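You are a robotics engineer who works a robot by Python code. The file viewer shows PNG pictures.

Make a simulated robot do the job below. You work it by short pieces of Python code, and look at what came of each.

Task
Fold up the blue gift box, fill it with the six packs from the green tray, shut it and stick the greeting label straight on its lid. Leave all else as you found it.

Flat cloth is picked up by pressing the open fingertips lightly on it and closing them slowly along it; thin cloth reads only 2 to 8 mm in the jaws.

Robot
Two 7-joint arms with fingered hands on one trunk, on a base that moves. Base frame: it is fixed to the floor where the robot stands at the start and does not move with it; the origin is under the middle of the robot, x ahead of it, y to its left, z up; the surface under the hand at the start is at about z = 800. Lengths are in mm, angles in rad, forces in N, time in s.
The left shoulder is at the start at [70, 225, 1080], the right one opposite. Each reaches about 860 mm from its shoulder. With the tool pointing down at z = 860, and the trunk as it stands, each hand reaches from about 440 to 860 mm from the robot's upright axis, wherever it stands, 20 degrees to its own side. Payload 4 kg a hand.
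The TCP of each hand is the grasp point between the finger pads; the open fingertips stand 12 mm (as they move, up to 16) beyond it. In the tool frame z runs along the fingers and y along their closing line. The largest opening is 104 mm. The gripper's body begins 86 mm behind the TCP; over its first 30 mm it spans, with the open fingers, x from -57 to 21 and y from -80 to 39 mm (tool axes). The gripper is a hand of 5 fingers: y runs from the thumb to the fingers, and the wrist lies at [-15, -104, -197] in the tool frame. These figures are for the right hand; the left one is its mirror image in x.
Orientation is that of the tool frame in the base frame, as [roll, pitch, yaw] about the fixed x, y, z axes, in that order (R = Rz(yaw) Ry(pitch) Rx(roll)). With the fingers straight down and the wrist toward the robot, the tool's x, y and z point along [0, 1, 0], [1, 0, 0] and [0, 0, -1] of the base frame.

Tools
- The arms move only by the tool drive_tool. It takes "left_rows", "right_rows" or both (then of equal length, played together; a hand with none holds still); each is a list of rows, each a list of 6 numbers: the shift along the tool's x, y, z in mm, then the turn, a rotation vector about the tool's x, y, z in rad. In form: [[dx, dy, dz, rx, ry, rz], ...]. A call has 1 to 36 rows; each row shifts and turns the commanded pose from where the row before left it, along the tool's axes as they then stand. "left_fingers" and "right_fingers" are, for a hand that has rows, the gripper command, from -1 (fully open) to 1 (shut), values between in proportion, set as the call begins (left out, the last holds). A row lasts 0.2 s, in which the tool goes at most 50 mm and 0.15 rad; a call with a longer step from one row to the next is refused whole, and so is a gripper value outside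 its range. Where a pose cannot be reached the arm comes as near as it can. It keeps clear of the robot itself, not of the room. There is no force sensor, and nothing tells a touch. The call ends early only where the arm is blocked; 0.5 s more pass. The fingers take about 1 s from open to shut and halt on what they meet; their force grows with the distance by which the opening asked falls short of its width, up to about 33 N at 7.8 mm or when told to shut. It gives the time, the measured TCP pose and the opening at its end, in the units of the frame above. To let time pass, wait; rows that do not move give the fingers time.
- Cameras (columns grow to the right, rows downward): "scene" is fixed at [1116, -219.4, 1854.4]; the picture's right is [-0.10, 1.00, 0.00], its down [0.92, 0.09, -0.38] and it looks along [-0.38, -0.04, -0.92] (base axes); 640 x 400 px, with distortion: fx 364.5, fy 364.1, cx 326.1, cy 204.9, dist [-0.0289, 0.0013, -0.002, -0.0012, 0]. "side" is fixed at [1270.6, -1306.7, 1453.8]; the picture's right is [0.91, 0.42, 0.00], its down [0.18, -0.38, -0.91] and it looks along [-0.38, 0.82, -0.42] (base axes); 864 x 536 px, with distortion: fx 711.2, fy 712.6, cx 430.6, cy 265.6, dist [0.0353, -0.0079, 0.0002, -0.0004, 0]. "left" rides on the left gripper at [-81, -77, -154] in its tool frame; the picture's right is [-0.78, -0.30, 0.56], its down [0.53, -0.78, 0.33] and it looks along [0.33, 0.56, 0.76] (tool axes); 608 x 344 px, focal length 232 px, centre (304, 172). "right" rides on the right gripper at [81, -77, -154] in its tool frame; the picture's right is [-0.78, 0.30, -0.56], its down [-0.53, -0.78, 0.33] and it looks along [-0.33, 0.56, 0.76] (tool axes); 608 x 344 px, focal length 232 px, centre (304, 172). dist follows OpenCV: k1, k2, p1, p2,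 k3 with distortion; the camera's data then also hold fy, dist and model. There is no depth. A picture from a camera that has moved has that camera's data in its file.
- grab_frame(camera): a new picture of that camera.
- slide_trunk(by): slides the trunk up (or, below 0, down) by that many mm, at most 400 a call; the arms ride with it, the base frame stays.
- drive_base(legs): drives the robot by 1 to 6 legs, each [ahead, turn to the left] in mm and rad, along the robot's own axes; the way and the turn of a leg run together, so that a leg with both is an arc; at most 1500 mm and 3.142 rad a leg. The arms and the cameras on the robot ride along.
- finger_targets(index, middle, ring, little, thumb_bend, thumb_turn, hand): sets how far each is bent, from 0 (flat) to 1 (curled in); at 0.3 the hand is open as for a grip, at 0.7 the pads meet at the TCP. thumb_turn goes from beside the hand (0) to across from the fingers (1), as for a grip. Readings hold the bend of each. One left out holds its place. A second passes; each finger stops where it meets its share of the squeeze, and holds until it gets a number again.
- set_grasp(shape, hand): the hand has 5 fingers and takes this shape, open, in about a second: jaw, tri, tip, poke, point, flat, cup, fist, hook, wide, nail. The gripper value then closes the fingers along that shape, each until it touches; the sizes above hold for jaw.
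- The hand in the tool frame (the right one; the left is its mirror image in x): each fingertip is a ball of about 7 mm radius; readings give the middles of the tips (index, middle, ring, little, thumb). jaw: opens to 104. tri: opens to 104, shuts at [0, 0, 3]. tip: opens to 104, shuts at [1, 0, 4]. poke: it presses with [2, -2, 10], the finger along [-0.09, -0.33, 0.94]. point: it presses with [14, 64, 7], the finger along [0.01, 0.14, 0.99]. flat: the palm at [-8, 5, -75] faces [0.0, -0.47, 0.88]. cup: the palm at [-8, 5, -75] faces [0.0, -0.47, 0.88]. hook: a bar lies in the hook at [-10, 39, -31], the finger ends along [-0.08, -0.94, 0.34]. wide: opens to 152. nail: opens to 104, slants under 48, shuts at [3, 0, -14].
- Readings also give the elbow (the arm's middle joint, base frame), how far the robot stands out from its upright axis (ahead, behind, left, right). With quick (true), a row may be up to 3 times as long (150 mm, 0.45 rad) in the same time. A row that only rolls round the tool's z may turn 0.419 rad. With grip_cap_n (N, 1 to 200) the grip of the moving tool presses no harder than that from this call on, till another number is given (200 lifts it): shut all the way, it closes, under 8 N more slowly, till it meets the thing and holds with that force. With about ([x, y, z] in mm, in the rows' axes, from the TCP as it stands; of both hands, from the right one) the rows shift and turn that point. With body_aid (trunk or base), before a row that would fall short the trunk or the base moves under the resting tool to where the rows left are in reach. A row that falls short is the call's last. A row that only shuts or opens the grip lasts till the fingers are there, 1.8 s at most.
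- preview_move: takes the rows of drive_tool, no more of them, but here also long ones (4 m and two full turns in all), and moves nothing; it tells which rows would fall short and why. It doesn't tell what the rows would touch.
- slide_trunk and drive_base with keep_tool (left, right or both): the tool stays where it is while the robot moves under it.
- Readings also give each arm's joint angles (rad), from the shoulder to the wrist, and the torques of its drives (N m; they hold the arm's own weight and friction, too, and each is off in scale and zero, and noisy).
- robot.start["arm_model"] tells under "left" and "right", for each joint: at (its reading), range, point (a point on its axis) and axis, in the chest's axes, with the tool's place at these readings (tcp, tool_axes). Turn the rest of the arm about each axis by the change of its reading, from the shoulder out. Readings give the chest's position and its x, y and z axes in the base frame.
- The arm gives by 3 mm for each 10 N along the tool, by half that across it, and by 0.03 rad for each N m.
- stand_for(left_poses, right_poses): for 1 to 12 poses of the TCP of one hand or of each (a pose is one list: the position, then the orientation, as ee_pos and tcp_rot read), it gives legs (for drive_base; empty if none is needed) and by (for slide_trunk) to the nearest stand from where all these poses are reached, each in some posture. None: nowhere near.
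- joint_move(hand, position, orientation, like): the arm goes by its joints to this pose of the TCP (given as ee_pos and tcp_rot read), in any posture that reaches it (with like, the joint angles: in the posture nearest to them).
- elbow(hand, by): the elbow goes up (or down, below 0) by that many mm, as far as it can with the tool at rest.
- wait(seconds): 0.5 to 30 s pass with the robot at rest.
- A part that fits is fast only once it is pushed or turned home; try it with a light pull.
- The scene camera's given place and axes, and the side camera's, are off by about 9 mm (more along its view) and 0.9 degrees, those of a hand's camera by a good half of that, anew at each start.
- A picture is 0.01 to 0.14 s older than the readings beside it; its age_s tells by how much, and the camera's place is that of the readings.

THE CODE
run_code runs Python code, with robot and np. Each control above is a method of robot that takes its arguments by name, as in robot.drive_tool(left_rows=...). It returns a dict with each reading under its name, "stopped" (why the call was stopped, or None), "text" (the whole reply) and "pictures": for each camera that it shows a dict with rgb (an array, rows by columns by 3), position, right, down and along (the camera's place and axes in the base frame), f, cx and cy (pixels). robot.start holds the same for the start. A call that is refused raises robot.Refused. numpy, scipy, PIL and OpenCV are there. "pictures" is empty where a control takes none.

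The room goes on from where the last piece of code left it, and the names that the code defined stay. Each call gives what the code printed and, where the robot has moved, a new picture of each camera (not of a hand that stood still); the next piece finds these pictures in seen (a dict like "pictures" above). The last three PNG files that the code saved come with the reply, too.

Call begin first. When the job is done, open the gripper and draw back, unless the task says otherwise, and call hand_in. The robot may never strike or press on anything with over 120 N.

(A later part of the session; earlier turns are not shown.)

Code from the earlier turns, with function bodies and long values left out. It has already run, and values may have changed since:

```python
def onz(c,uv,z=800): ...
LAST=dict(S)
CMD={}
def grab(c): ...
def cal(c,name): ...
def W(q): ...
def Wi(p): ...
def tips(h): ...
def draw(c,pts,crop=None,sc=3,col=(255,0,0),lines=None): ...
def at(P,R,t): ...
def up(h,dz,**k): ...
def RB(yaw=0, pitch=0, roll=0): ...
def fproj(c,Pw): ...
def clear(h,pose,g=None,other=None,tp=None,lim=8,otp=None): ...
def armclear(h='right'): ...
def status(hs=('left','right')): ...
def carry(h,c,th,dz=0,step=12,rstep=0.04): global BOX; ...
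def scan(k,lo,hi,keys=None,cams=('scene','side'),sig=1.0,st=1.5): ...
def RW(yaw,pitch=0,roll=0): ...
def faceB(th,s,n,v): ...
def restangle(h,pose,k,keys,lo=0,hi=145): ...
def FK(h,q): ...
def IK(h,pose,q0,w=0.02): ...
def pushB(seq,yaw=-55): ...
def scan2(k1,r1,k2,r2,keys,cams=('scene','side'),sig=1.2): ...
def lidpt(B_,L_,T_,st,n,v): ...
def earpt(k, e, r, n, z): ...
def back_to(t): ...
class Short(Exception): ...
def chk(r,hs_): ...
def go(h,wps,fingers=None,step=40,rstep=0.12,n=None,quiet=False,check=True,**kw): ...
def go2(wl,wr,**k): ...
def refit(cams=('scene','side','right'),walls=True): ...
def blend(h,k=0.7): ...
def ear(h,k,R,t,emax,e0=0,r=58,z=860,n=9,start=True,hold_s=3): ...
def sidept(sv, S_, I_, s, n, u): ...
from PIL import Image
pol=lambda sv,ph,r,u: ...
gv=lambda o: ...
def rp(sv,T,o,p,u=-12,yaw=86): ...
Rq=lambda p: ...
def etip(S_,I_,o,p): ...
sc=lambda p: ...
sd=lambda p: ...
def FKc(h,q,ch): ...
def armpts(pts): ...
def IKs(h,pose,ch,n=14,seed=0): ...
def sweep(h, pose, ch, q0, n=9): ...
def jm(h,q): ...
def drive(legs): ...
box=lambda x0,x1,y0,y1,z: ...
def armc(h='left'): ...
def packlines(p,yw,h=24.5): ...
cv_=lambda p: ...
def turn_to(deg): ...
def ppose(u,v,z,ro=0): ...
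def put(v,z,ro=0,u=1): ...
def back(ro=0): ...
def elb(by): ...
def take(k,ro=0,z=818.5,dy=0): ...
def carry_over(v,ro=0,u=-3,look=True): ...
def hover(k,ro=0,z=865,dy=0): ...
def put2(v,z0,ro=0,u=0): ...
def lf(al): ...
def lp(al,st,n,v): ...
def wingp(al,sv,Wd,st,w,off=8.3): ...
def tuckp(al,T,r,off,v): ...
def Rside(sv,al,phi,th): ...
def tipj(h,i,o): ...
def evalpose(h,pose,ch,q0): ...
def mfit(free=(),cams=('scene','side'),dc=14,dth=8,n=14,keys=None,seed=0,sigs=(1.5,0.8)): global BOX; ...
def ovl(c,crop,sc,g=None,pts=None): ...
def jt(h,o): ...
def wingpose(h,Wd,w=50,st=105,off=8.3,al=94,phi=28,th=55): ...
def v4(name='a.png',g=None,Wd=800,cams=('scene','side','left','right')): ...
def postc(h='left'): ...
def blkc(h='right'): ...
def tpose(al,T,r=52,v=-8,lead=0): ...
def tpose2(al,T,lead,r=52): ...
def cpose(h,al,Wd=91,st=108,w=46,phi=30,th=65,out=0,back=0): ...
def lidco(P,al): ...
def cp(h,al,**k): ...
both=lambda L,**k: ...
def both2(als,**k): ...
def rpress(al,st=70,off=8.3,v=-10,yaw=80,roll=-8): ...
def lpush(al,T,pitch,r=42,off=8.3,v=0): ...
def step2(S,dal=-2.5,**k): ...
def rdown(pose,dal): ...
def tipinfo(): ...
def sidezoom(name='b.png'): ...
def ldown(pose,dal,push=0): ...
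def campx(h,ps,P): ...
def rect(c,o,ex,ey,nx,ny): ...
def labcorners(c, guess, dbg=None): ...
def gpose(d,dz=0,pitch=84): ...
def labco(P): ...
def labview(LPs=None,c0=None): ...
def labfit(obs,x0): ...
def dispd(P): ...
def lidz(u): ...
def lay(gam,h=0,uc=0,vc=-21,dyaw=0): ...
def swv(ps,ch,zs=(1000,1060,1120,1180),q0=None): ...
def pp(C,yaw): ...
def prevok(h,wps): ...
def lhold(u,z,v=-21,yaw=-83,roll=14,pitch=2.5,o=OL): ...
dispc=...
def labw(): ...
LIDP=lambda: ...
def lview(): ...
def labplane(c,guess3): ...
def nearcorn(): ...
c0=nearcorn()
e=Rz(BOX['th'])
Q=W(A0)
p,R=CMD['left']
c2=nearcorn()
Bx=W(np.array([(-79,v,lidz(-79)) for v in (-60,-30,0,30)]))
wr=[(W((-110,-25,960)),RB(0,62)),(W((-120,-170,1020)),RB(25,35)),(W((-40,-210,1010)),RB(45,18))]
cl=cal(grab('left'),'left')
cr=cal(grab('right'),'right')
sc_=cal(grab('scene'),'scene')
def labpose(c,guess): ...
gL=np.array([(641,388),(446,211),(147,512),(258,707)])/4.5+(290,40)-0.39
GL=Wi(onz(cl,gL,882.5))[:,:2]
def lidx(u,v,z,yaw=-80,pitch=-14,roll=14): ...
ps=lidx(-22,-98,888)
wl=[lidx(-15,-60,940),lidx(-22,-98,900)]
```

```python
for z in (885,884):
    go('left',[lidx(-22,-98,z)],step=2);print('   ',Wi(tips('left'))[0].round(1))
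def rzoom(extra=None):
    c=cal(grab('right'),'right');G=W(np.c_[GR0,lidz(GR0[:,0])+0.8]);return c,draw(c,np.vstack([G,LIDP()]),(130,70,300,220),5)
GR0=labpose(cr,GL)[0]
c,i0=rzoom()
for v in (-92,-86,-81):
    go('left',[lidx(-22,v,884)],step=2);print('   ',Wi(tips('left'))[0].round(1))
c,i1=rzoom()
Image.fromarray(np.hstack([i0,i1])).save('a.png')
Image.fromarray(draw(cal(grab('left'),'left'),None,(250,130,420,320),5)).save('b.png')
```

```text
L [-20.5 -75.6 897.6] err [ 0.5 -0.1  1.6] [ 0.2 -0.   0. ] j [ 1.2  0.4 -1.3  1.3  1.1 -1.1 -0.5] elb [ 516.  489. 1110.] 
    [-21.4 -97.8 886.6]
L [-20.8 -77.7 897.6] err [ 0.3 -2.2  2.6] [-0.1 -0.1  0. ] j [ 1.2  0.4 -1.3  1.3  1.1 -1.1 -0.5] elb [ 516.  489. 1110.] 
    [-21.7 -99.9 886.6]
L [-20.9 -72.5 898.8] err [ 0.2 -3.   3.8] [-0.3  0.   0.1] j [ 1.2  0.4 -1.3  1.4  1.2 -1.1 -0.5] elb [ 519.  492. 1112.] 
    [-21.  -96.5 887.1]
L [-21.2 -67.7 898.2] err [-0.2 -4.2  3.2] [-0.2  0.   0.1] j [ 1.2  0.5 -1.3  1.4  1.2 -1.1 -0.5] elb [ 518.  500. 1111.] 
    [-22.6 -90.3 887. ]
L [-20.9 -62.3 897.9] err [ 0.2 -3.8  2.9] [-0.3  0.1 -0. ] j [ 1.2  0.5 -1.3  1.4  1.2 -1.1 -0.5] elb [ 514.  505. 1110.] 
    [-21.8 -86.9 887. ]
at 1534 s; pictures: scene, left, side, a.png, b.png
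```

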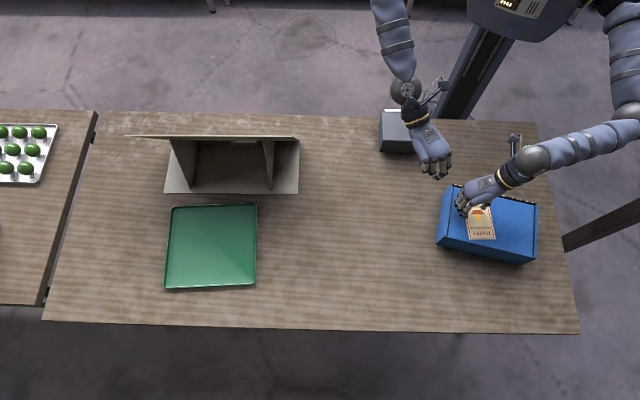

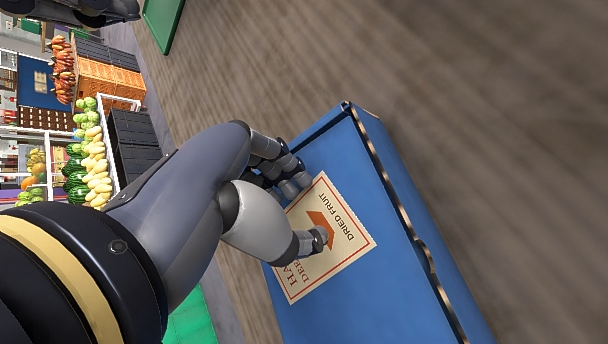

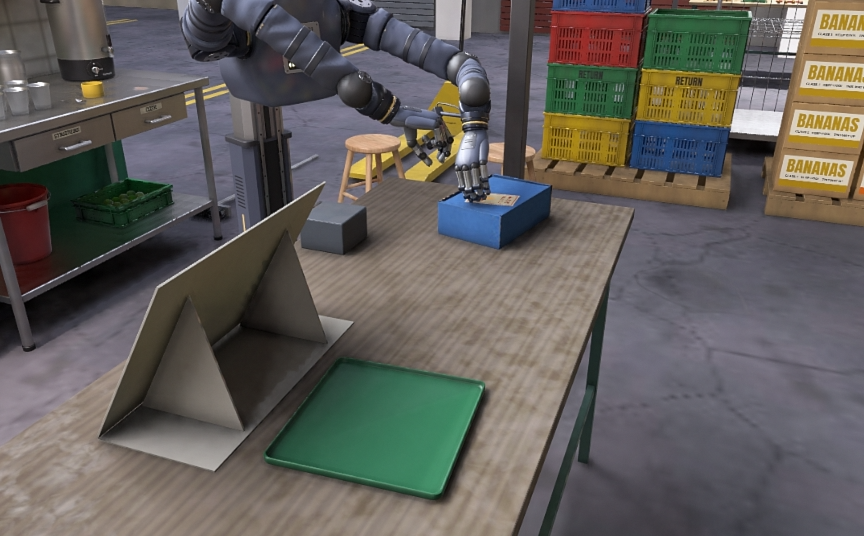

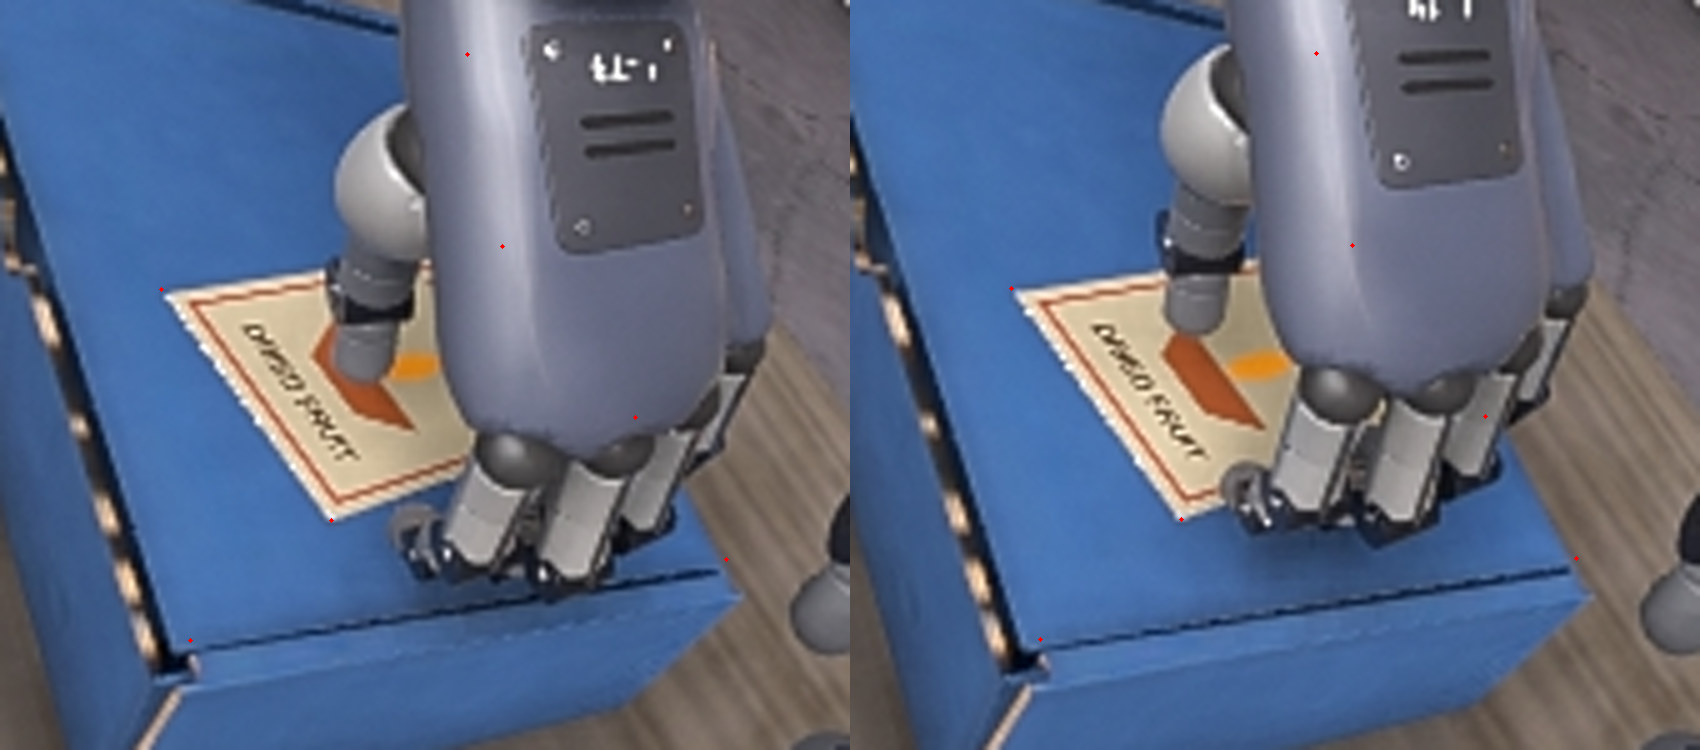

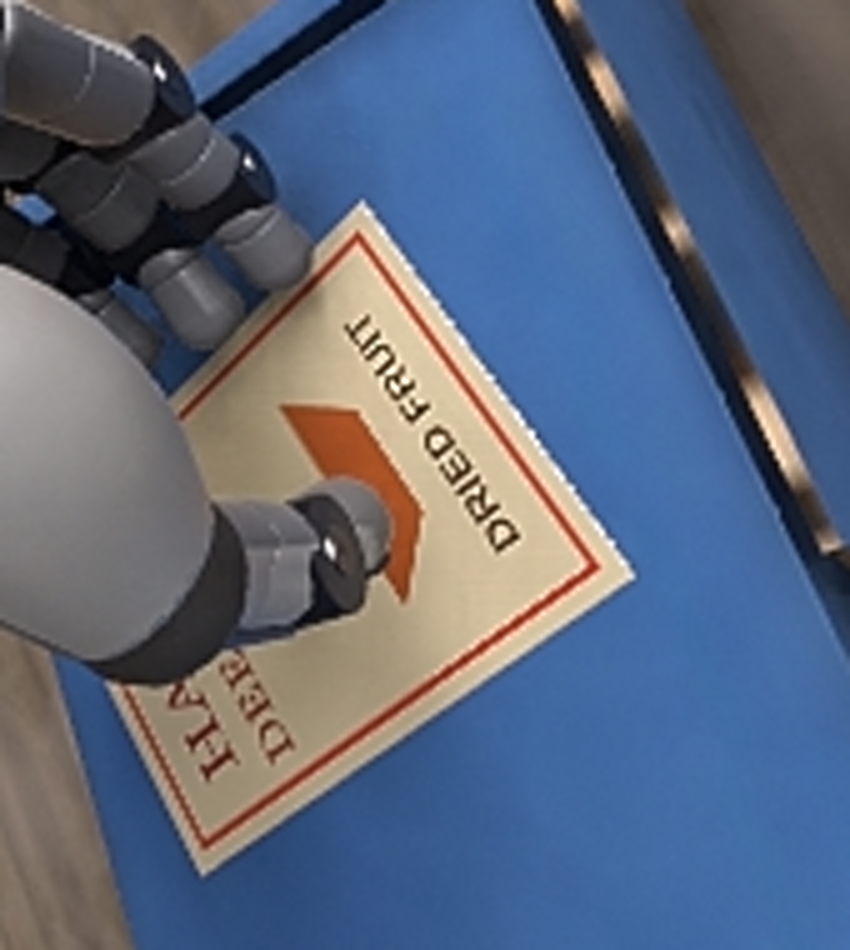

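```python
go('left',[lidx(-22,-81,885.6)],step=2);print('   ',Wi(tips('left'))[0].round(1))
c,i0=rzoom()
go('left',[lidx(-22,-78,885.6)],step=1.5);print('   ',Wi(tips('left'))[0].round(1))
c,i1=rzoom()
Image.fromarray(np.hstack([i0,i1])).save('a.png')
Image.fromarray(draw(cal(grab('left'),'left'),None,(250,130,420,320),5)).save('b.png')
```

```text
L [-19.6 -59.8 897.8] err [ 1.4 -1.3  1.2] [ 0.1 -0.   0.2] j [ 1.2  0.5 -1.3  1.4  1.2 -1.1 -0.5] elb [ 517.  506. 1108.] 
    [-21.6 -79.1 887.2]
L [-20.8 -56.6 896.9] err [ 0.3 -1.1  0.3] [ 0.1 -0.   0.2] j [ 1.2  0.5 -1.3  1.4  1.2 -1.1 -0.5] elb [ 517.  505. 1108.] 
    [-21.9 -78.8 886.4]
at 1536 s; pictures: scene, left, side, a.png, b.png
```

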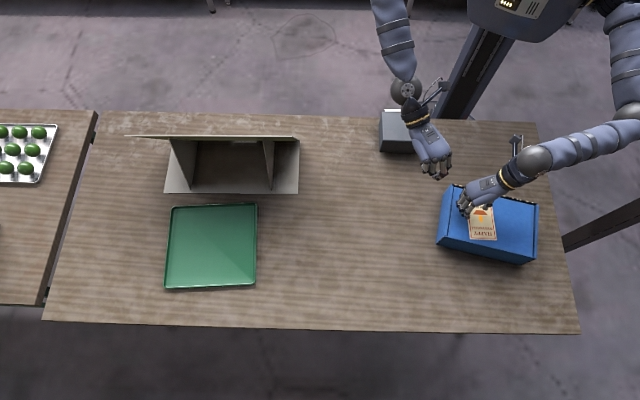

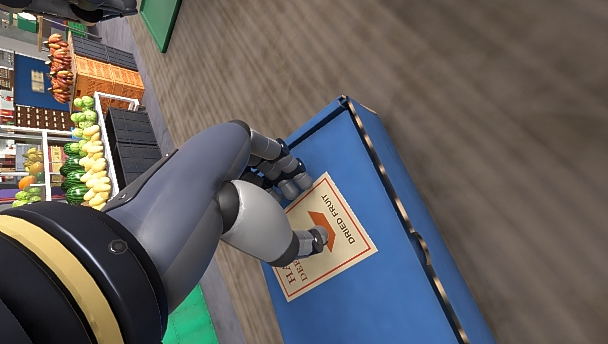

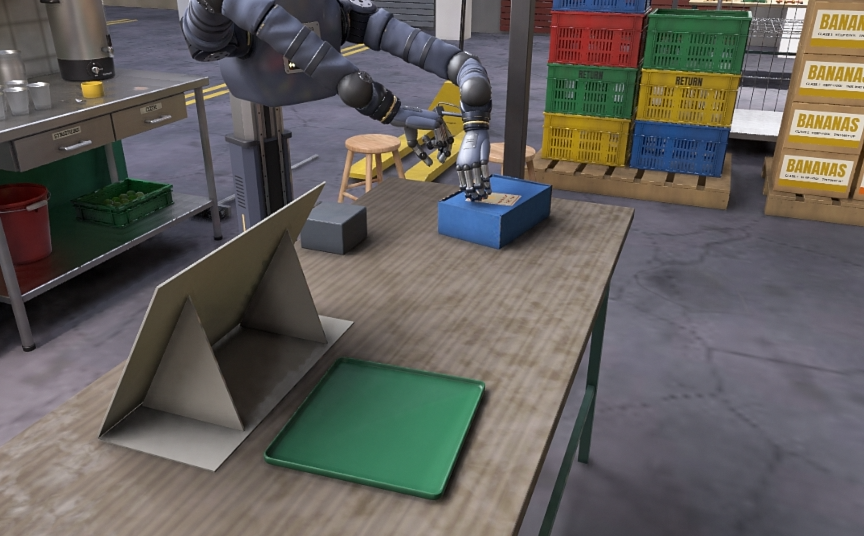

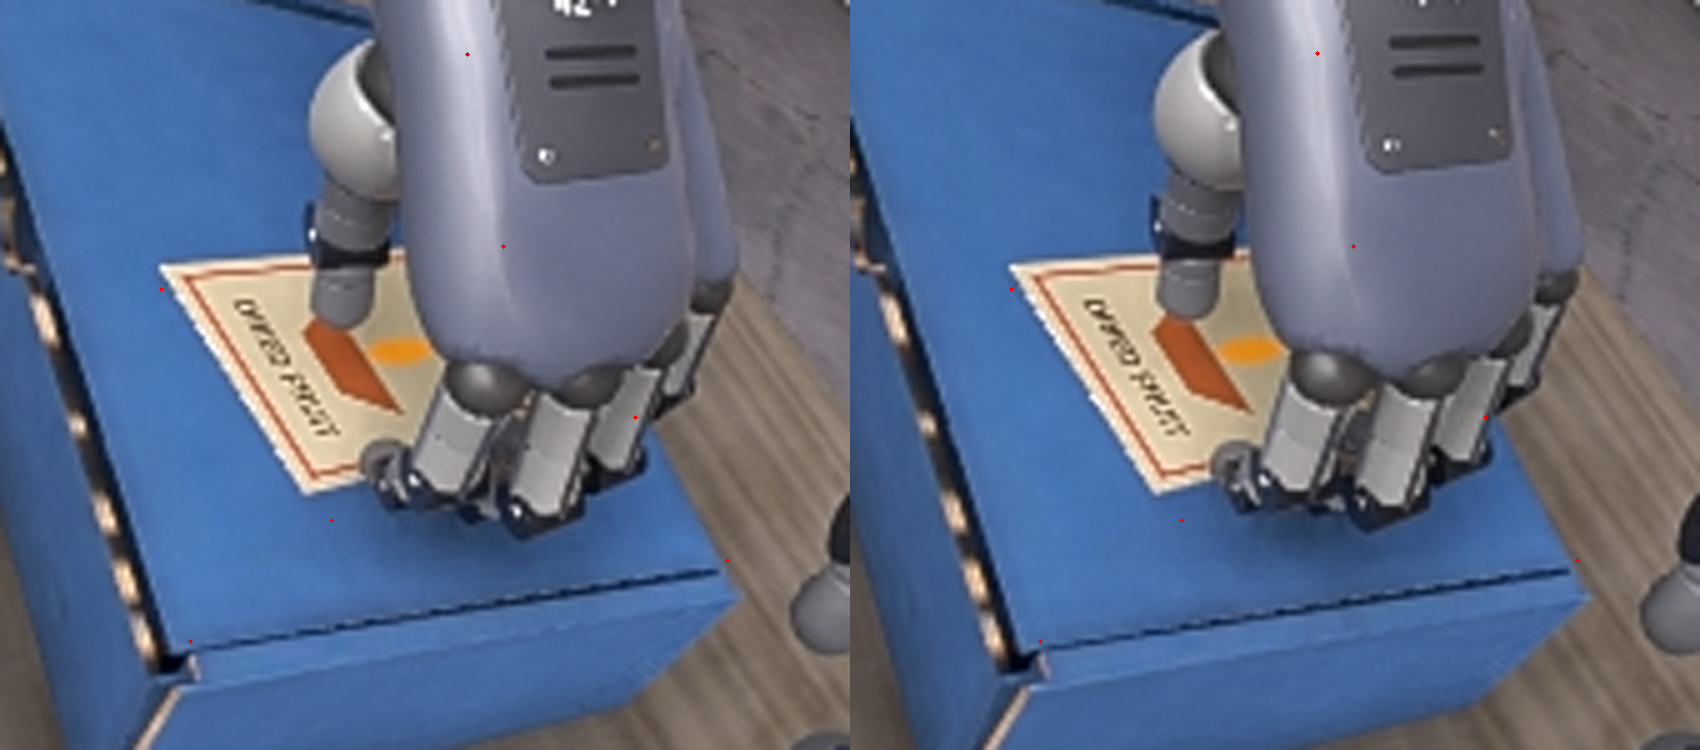

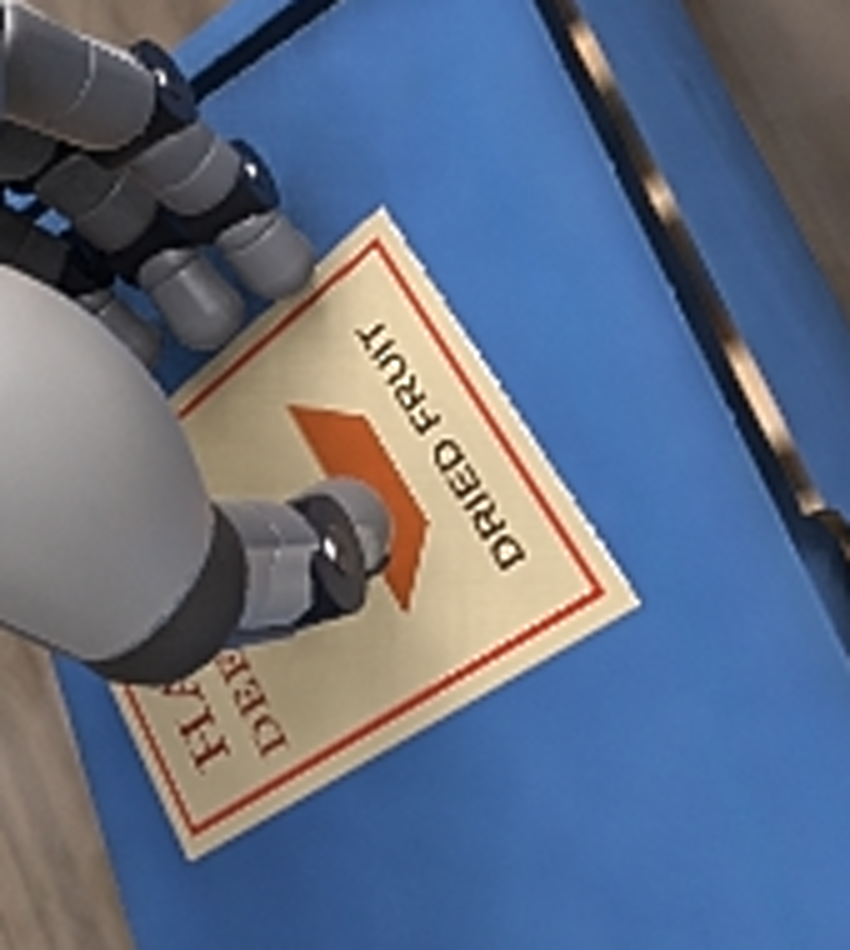

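```python
import inspect
status()
```

```text
L [-20.8 -56.6 896.9] err [ 0.3 -1.1  0.3] [ 0.1 -0.   0.2] j [ 1.2  0.5 -1.3  1.4  1.2 -1.1 -0.5] elb [ 517.  505. 1108.] 
R [ -40.  -209.2 1010.5] err [-0.   0.8  0.5] [ 0.3 -0.3 -0. ] j [ 2.   0.4 -2.5  1.6  0.9  0.2  1.1] elb [ 293. -173. 1345.] board 243
at 1536 s; pictures: none, as the robot has not moved
```

```python
lview(); sidezoom()
c,im=rzoom(); Image.fromarray(im).save('c.png')
print(GR0)
```

```text
[[-58.3 -15. ]
 [-38.3 -89.6]
 [ 73.6 -59.4]
 [ 54.1  14. ]]
at 1536 s; pictures: a.png, b.png, c.png
```

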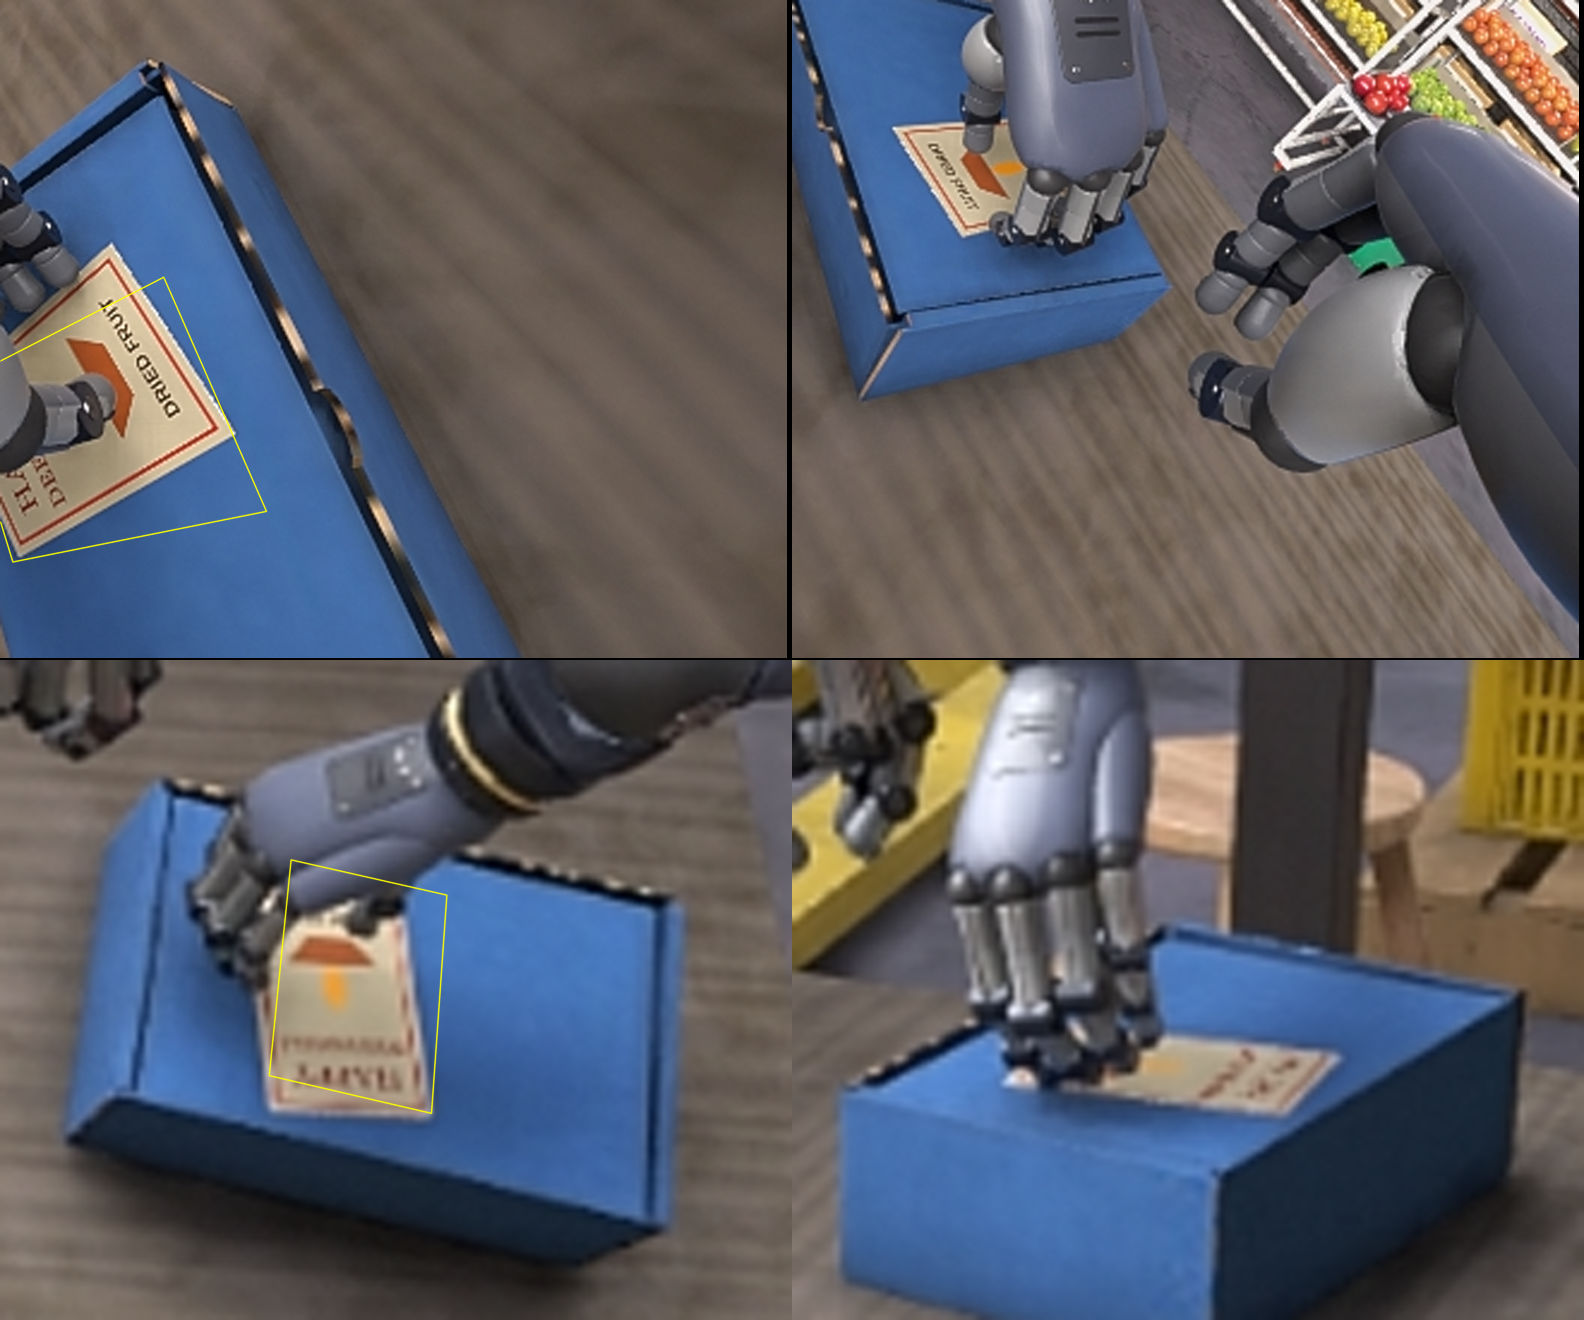

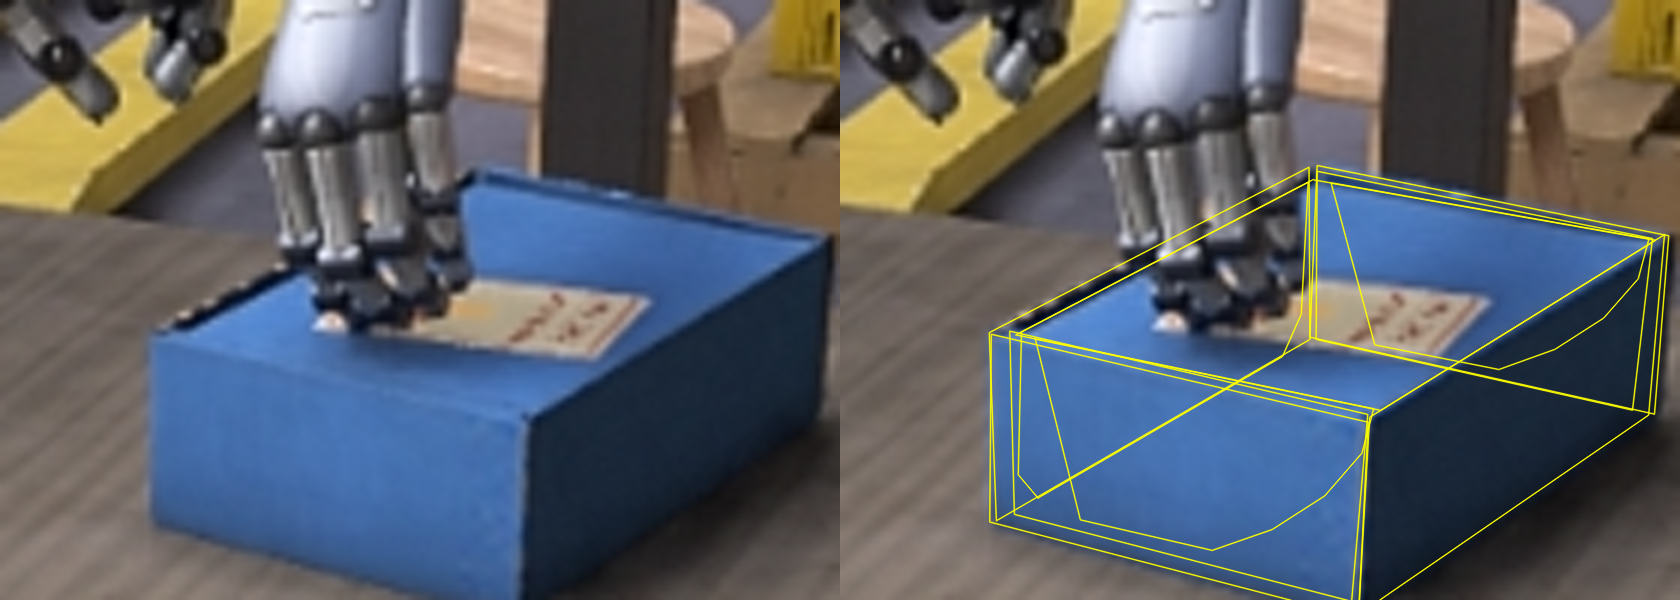

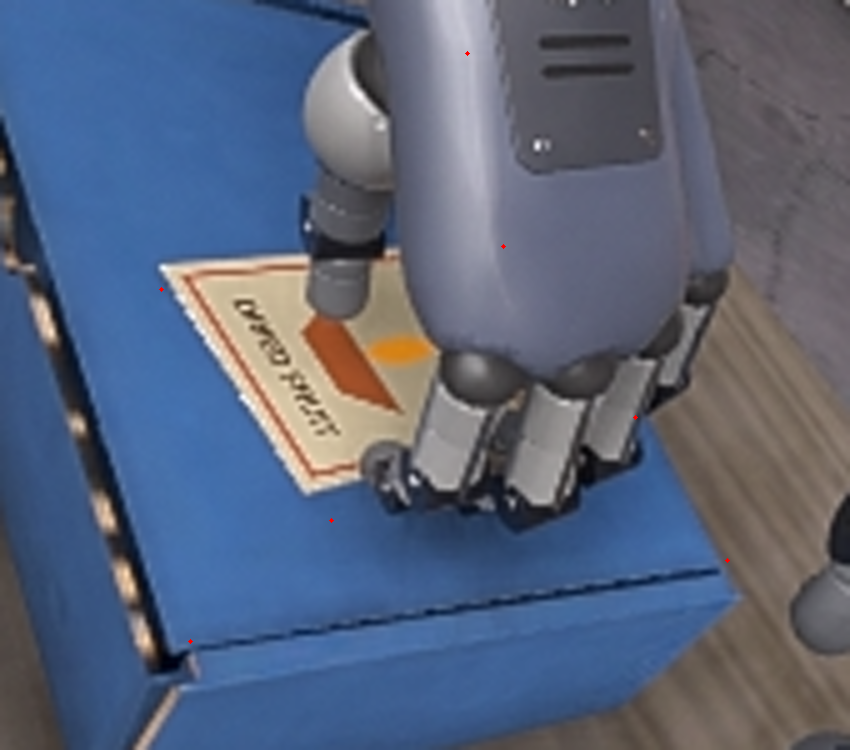

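```python
cl=cal(grab('left'),'left')
def pt(c,px,u=0):
    p=Wi(onz(c,[px],lidz(u)+0.8)[0]);p=Wi(onz(c,[px],lidz(p[0])+0.8)[0]);return p[:2]
for n,q in dict(NL=(234,433),NR=(110,243),FL=(19,556)).items():
    print(n,pt(cl,np.array(q)/2.4+(280,70)-0.3).round(1))
cr=cal(grab('right'),'right')
for n,q in dict(NL=(160,265),NR=(308,493)).items():
    print(n,pt(cr,np.array(q)/5+(130,70)-0.4).round(1))
print(Wi(np.array(tips('left'))).round(1) if True else '')
```

```text
NL [-57.1  -6. ]
NR [-42.5 -78.9]
FL [52.8 15.6]
NL [-56.3  -6.4]
NR [-41.2 -80.9]
[[-21.9 -78.8 886.4]
 [ -5.1 -76.3 889.6]
 [ 11.2 -77.5 897.7]
 [ 22.4 -80.6 911.5]
 [-24.6 -31.5 900.4]]
at 1536 s; pictures: none, as the robot has not moved
```

```python
wp=[lidx(-22,-70,885.6)]
print(prevok('left',wp))
go('left',wp,step=1.5)
print(Wi(np.array(tips('left'))).round(1)[0])
lview()
c,im=rzoom(); Image.fromarray(im).save('c.png')
```

```text
every row is in reach
left fingertips at the last pose, as now bent (base frame): [[690.0, 163.0, 886.0], [707.0, 163.0, 890.0], [722.0, 160.0, 898.0], [733.0, 155.0, 912.0], [695.0, 210.0, 900.0]]
True
L [-19.8 -47.6 896.3] err [ 1.2 -0.1 -0.3] [ 0. -0.  0.] j [ 1.1  0.5 -1.3  1.4  1.2 -1.1 -0.5] elb [ 517.  512. 1109.] 
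[-21.8 -69.8 886.2]
at 1538 s; pictures: scene, left, side, a.png, c.png
```

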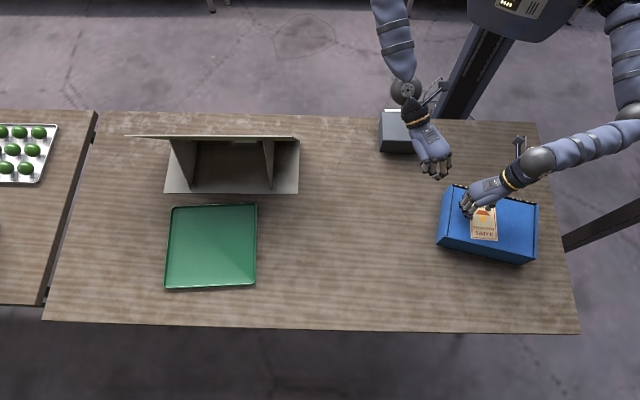

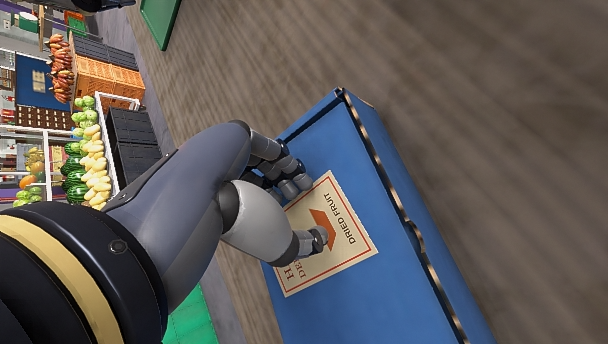

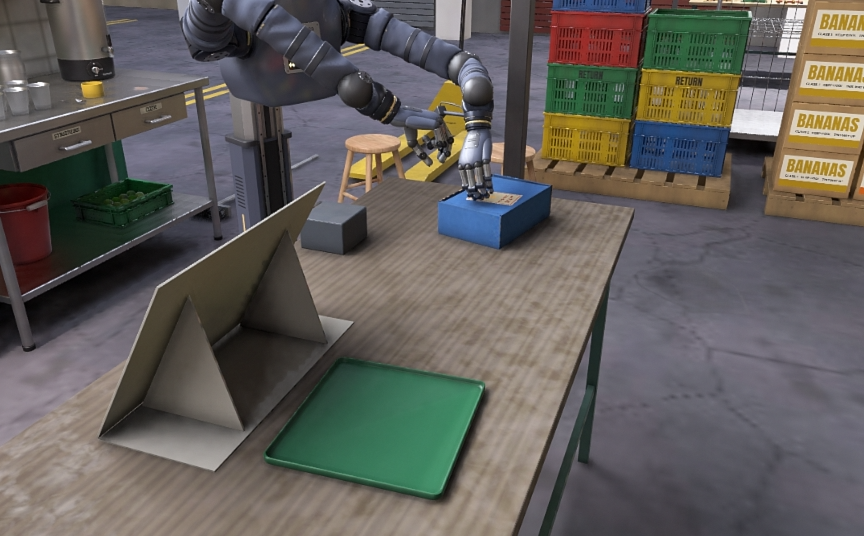

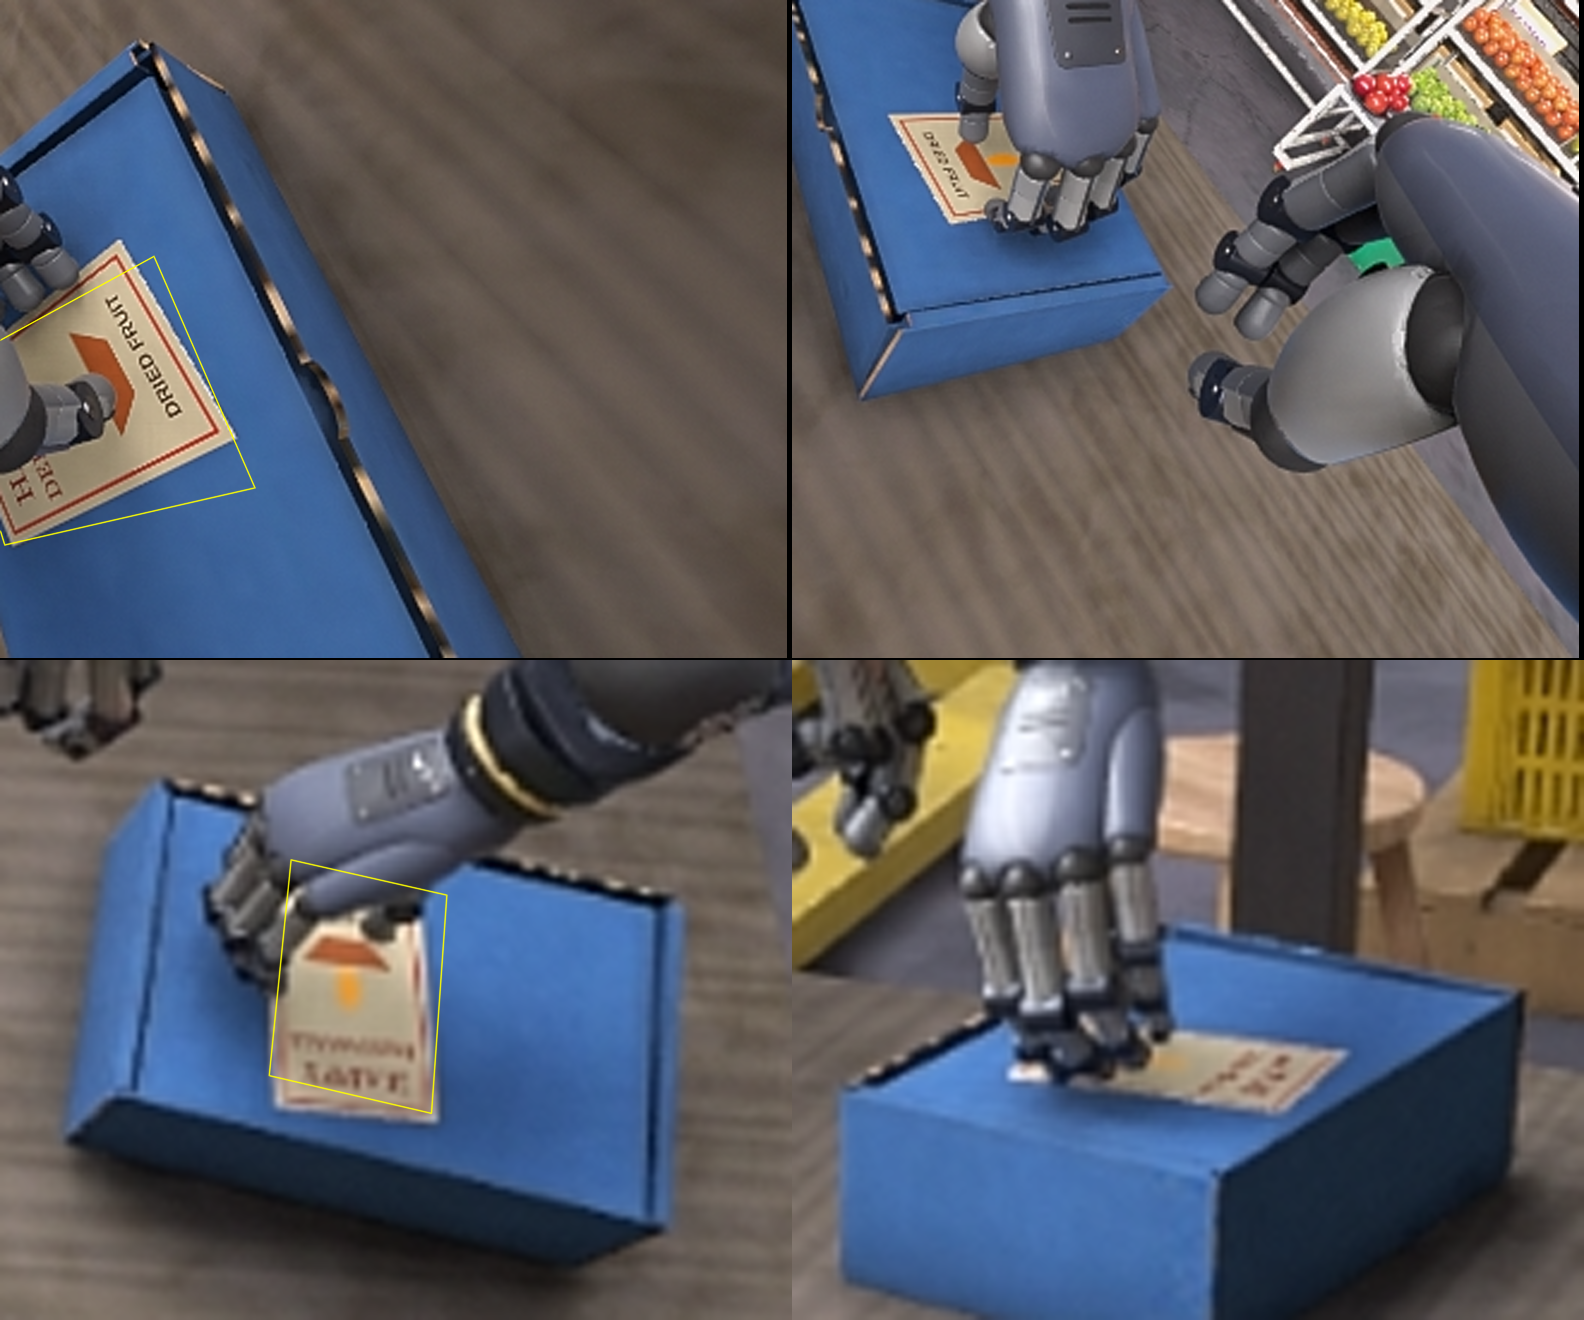

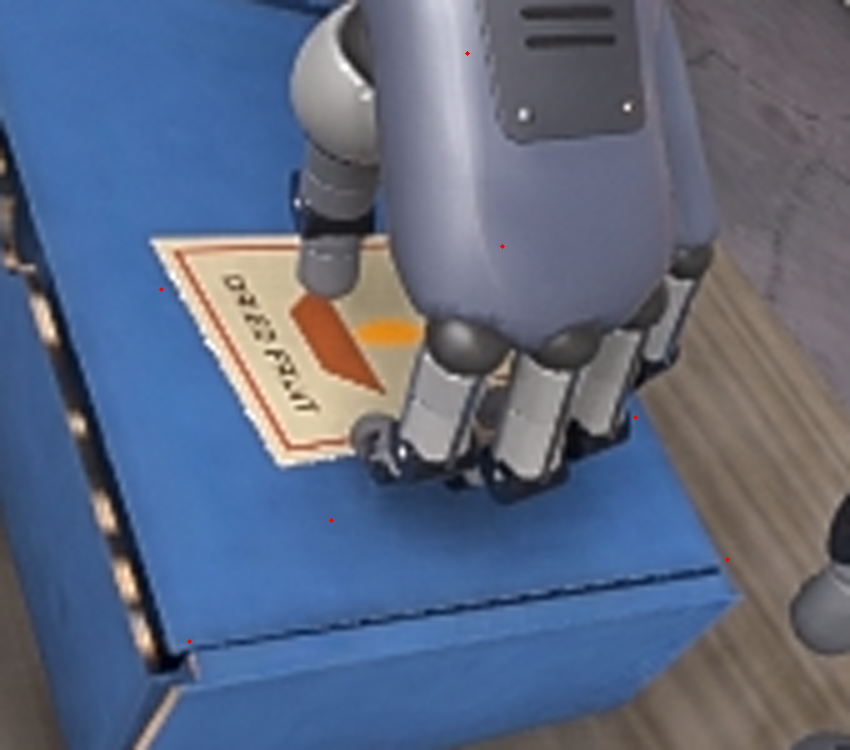

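```python
def m3(L,Rr=None):
    cl=cal(grab('left'),'left');P={n:pt(cl,np.array(q)/2.4+(280,70)-0.3) for n,q in L.items()}
    print({n:p.round(1).tolist() for n,p in P.items()})
    d=P['FL']-P['NL'];e=P['NL']-P['NR']
    print('yaw',np.degrees(np.arctan2(d[1],d[0])).round(1),np.degrees(np.arctan2(-e[0],e[1])).round(1),'centre',((P['FL']+P['NR'])/2).round(1))
    if Rr:
        cr=cal(grab('right'),'right');print({n:pt(cr,np.array(q)/5+(130,70)-0.4).round(1).tolist() for n,q in Rr.items()})
m3(dict(NL=(236,436),NR=(120,239),FL=(13,546)),dict(NL=(150,239),NR=(281,466)))
```

```text
{'NL': [-57.6, 2.2], 'NR': [-47.2, -70.3], 'FL': [52.7, 18.4]}
yaw 8.4 8.2 centre [  2.8 -26. ]
{'NL': [-56.4, 2.6], 'NR': [-45.2, -72.3]}
at 1538 s; pictures: none, as the robot has not moved
```

```python
wp=[lidx(-22,-73,891),lidx(-40,-78,891),lidx(-40,-78,885.2)]
assert prevok('left',wp)
go('left',wp,step=4)
print(Wi(np.array(tips('left'))).round(1)[0])
go('left',[lidx(-41,-66,885.2)],step=1.5)
print(Wi(np.array(tips('left'))).round(1)[0])
lview()
c,im=rzoom(); Image.fromarray(im).save('c.png')
```

```text
every row is in reach
left fingertips at the last pose, as now bent (base frame): [[671.0, 159.0, 887.0], [688.0, 158.0, 889.0], [703.0, 155.0, 897.0], [714.0, 150.0, 911.0], [676.0, 206.0, 900.0]]
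L [-39.1 -57.5 897.9] err [-0.1 -2.   1.7] [-0.1 -0.1 -0. ] j [ 1.2  0.5 -1.3  1.5  1.1 -1.1 -0.4] elb [ 513.  517. 1109.] 
[-39.7 -80.4 887.6]
L [-40.4 -44.9 896.5] err [-0.4 -1.4  0.3] [-0.1  0.   0. ] j [ 1.1  0.5 -1.3  1.5  1.2 -1.1 -0.4] elb [ 513.  530. 1107.] 
[-40.9 -67.8 886.2]
at 1542 s; pictures: scene, left, side, a.png, c.png
```

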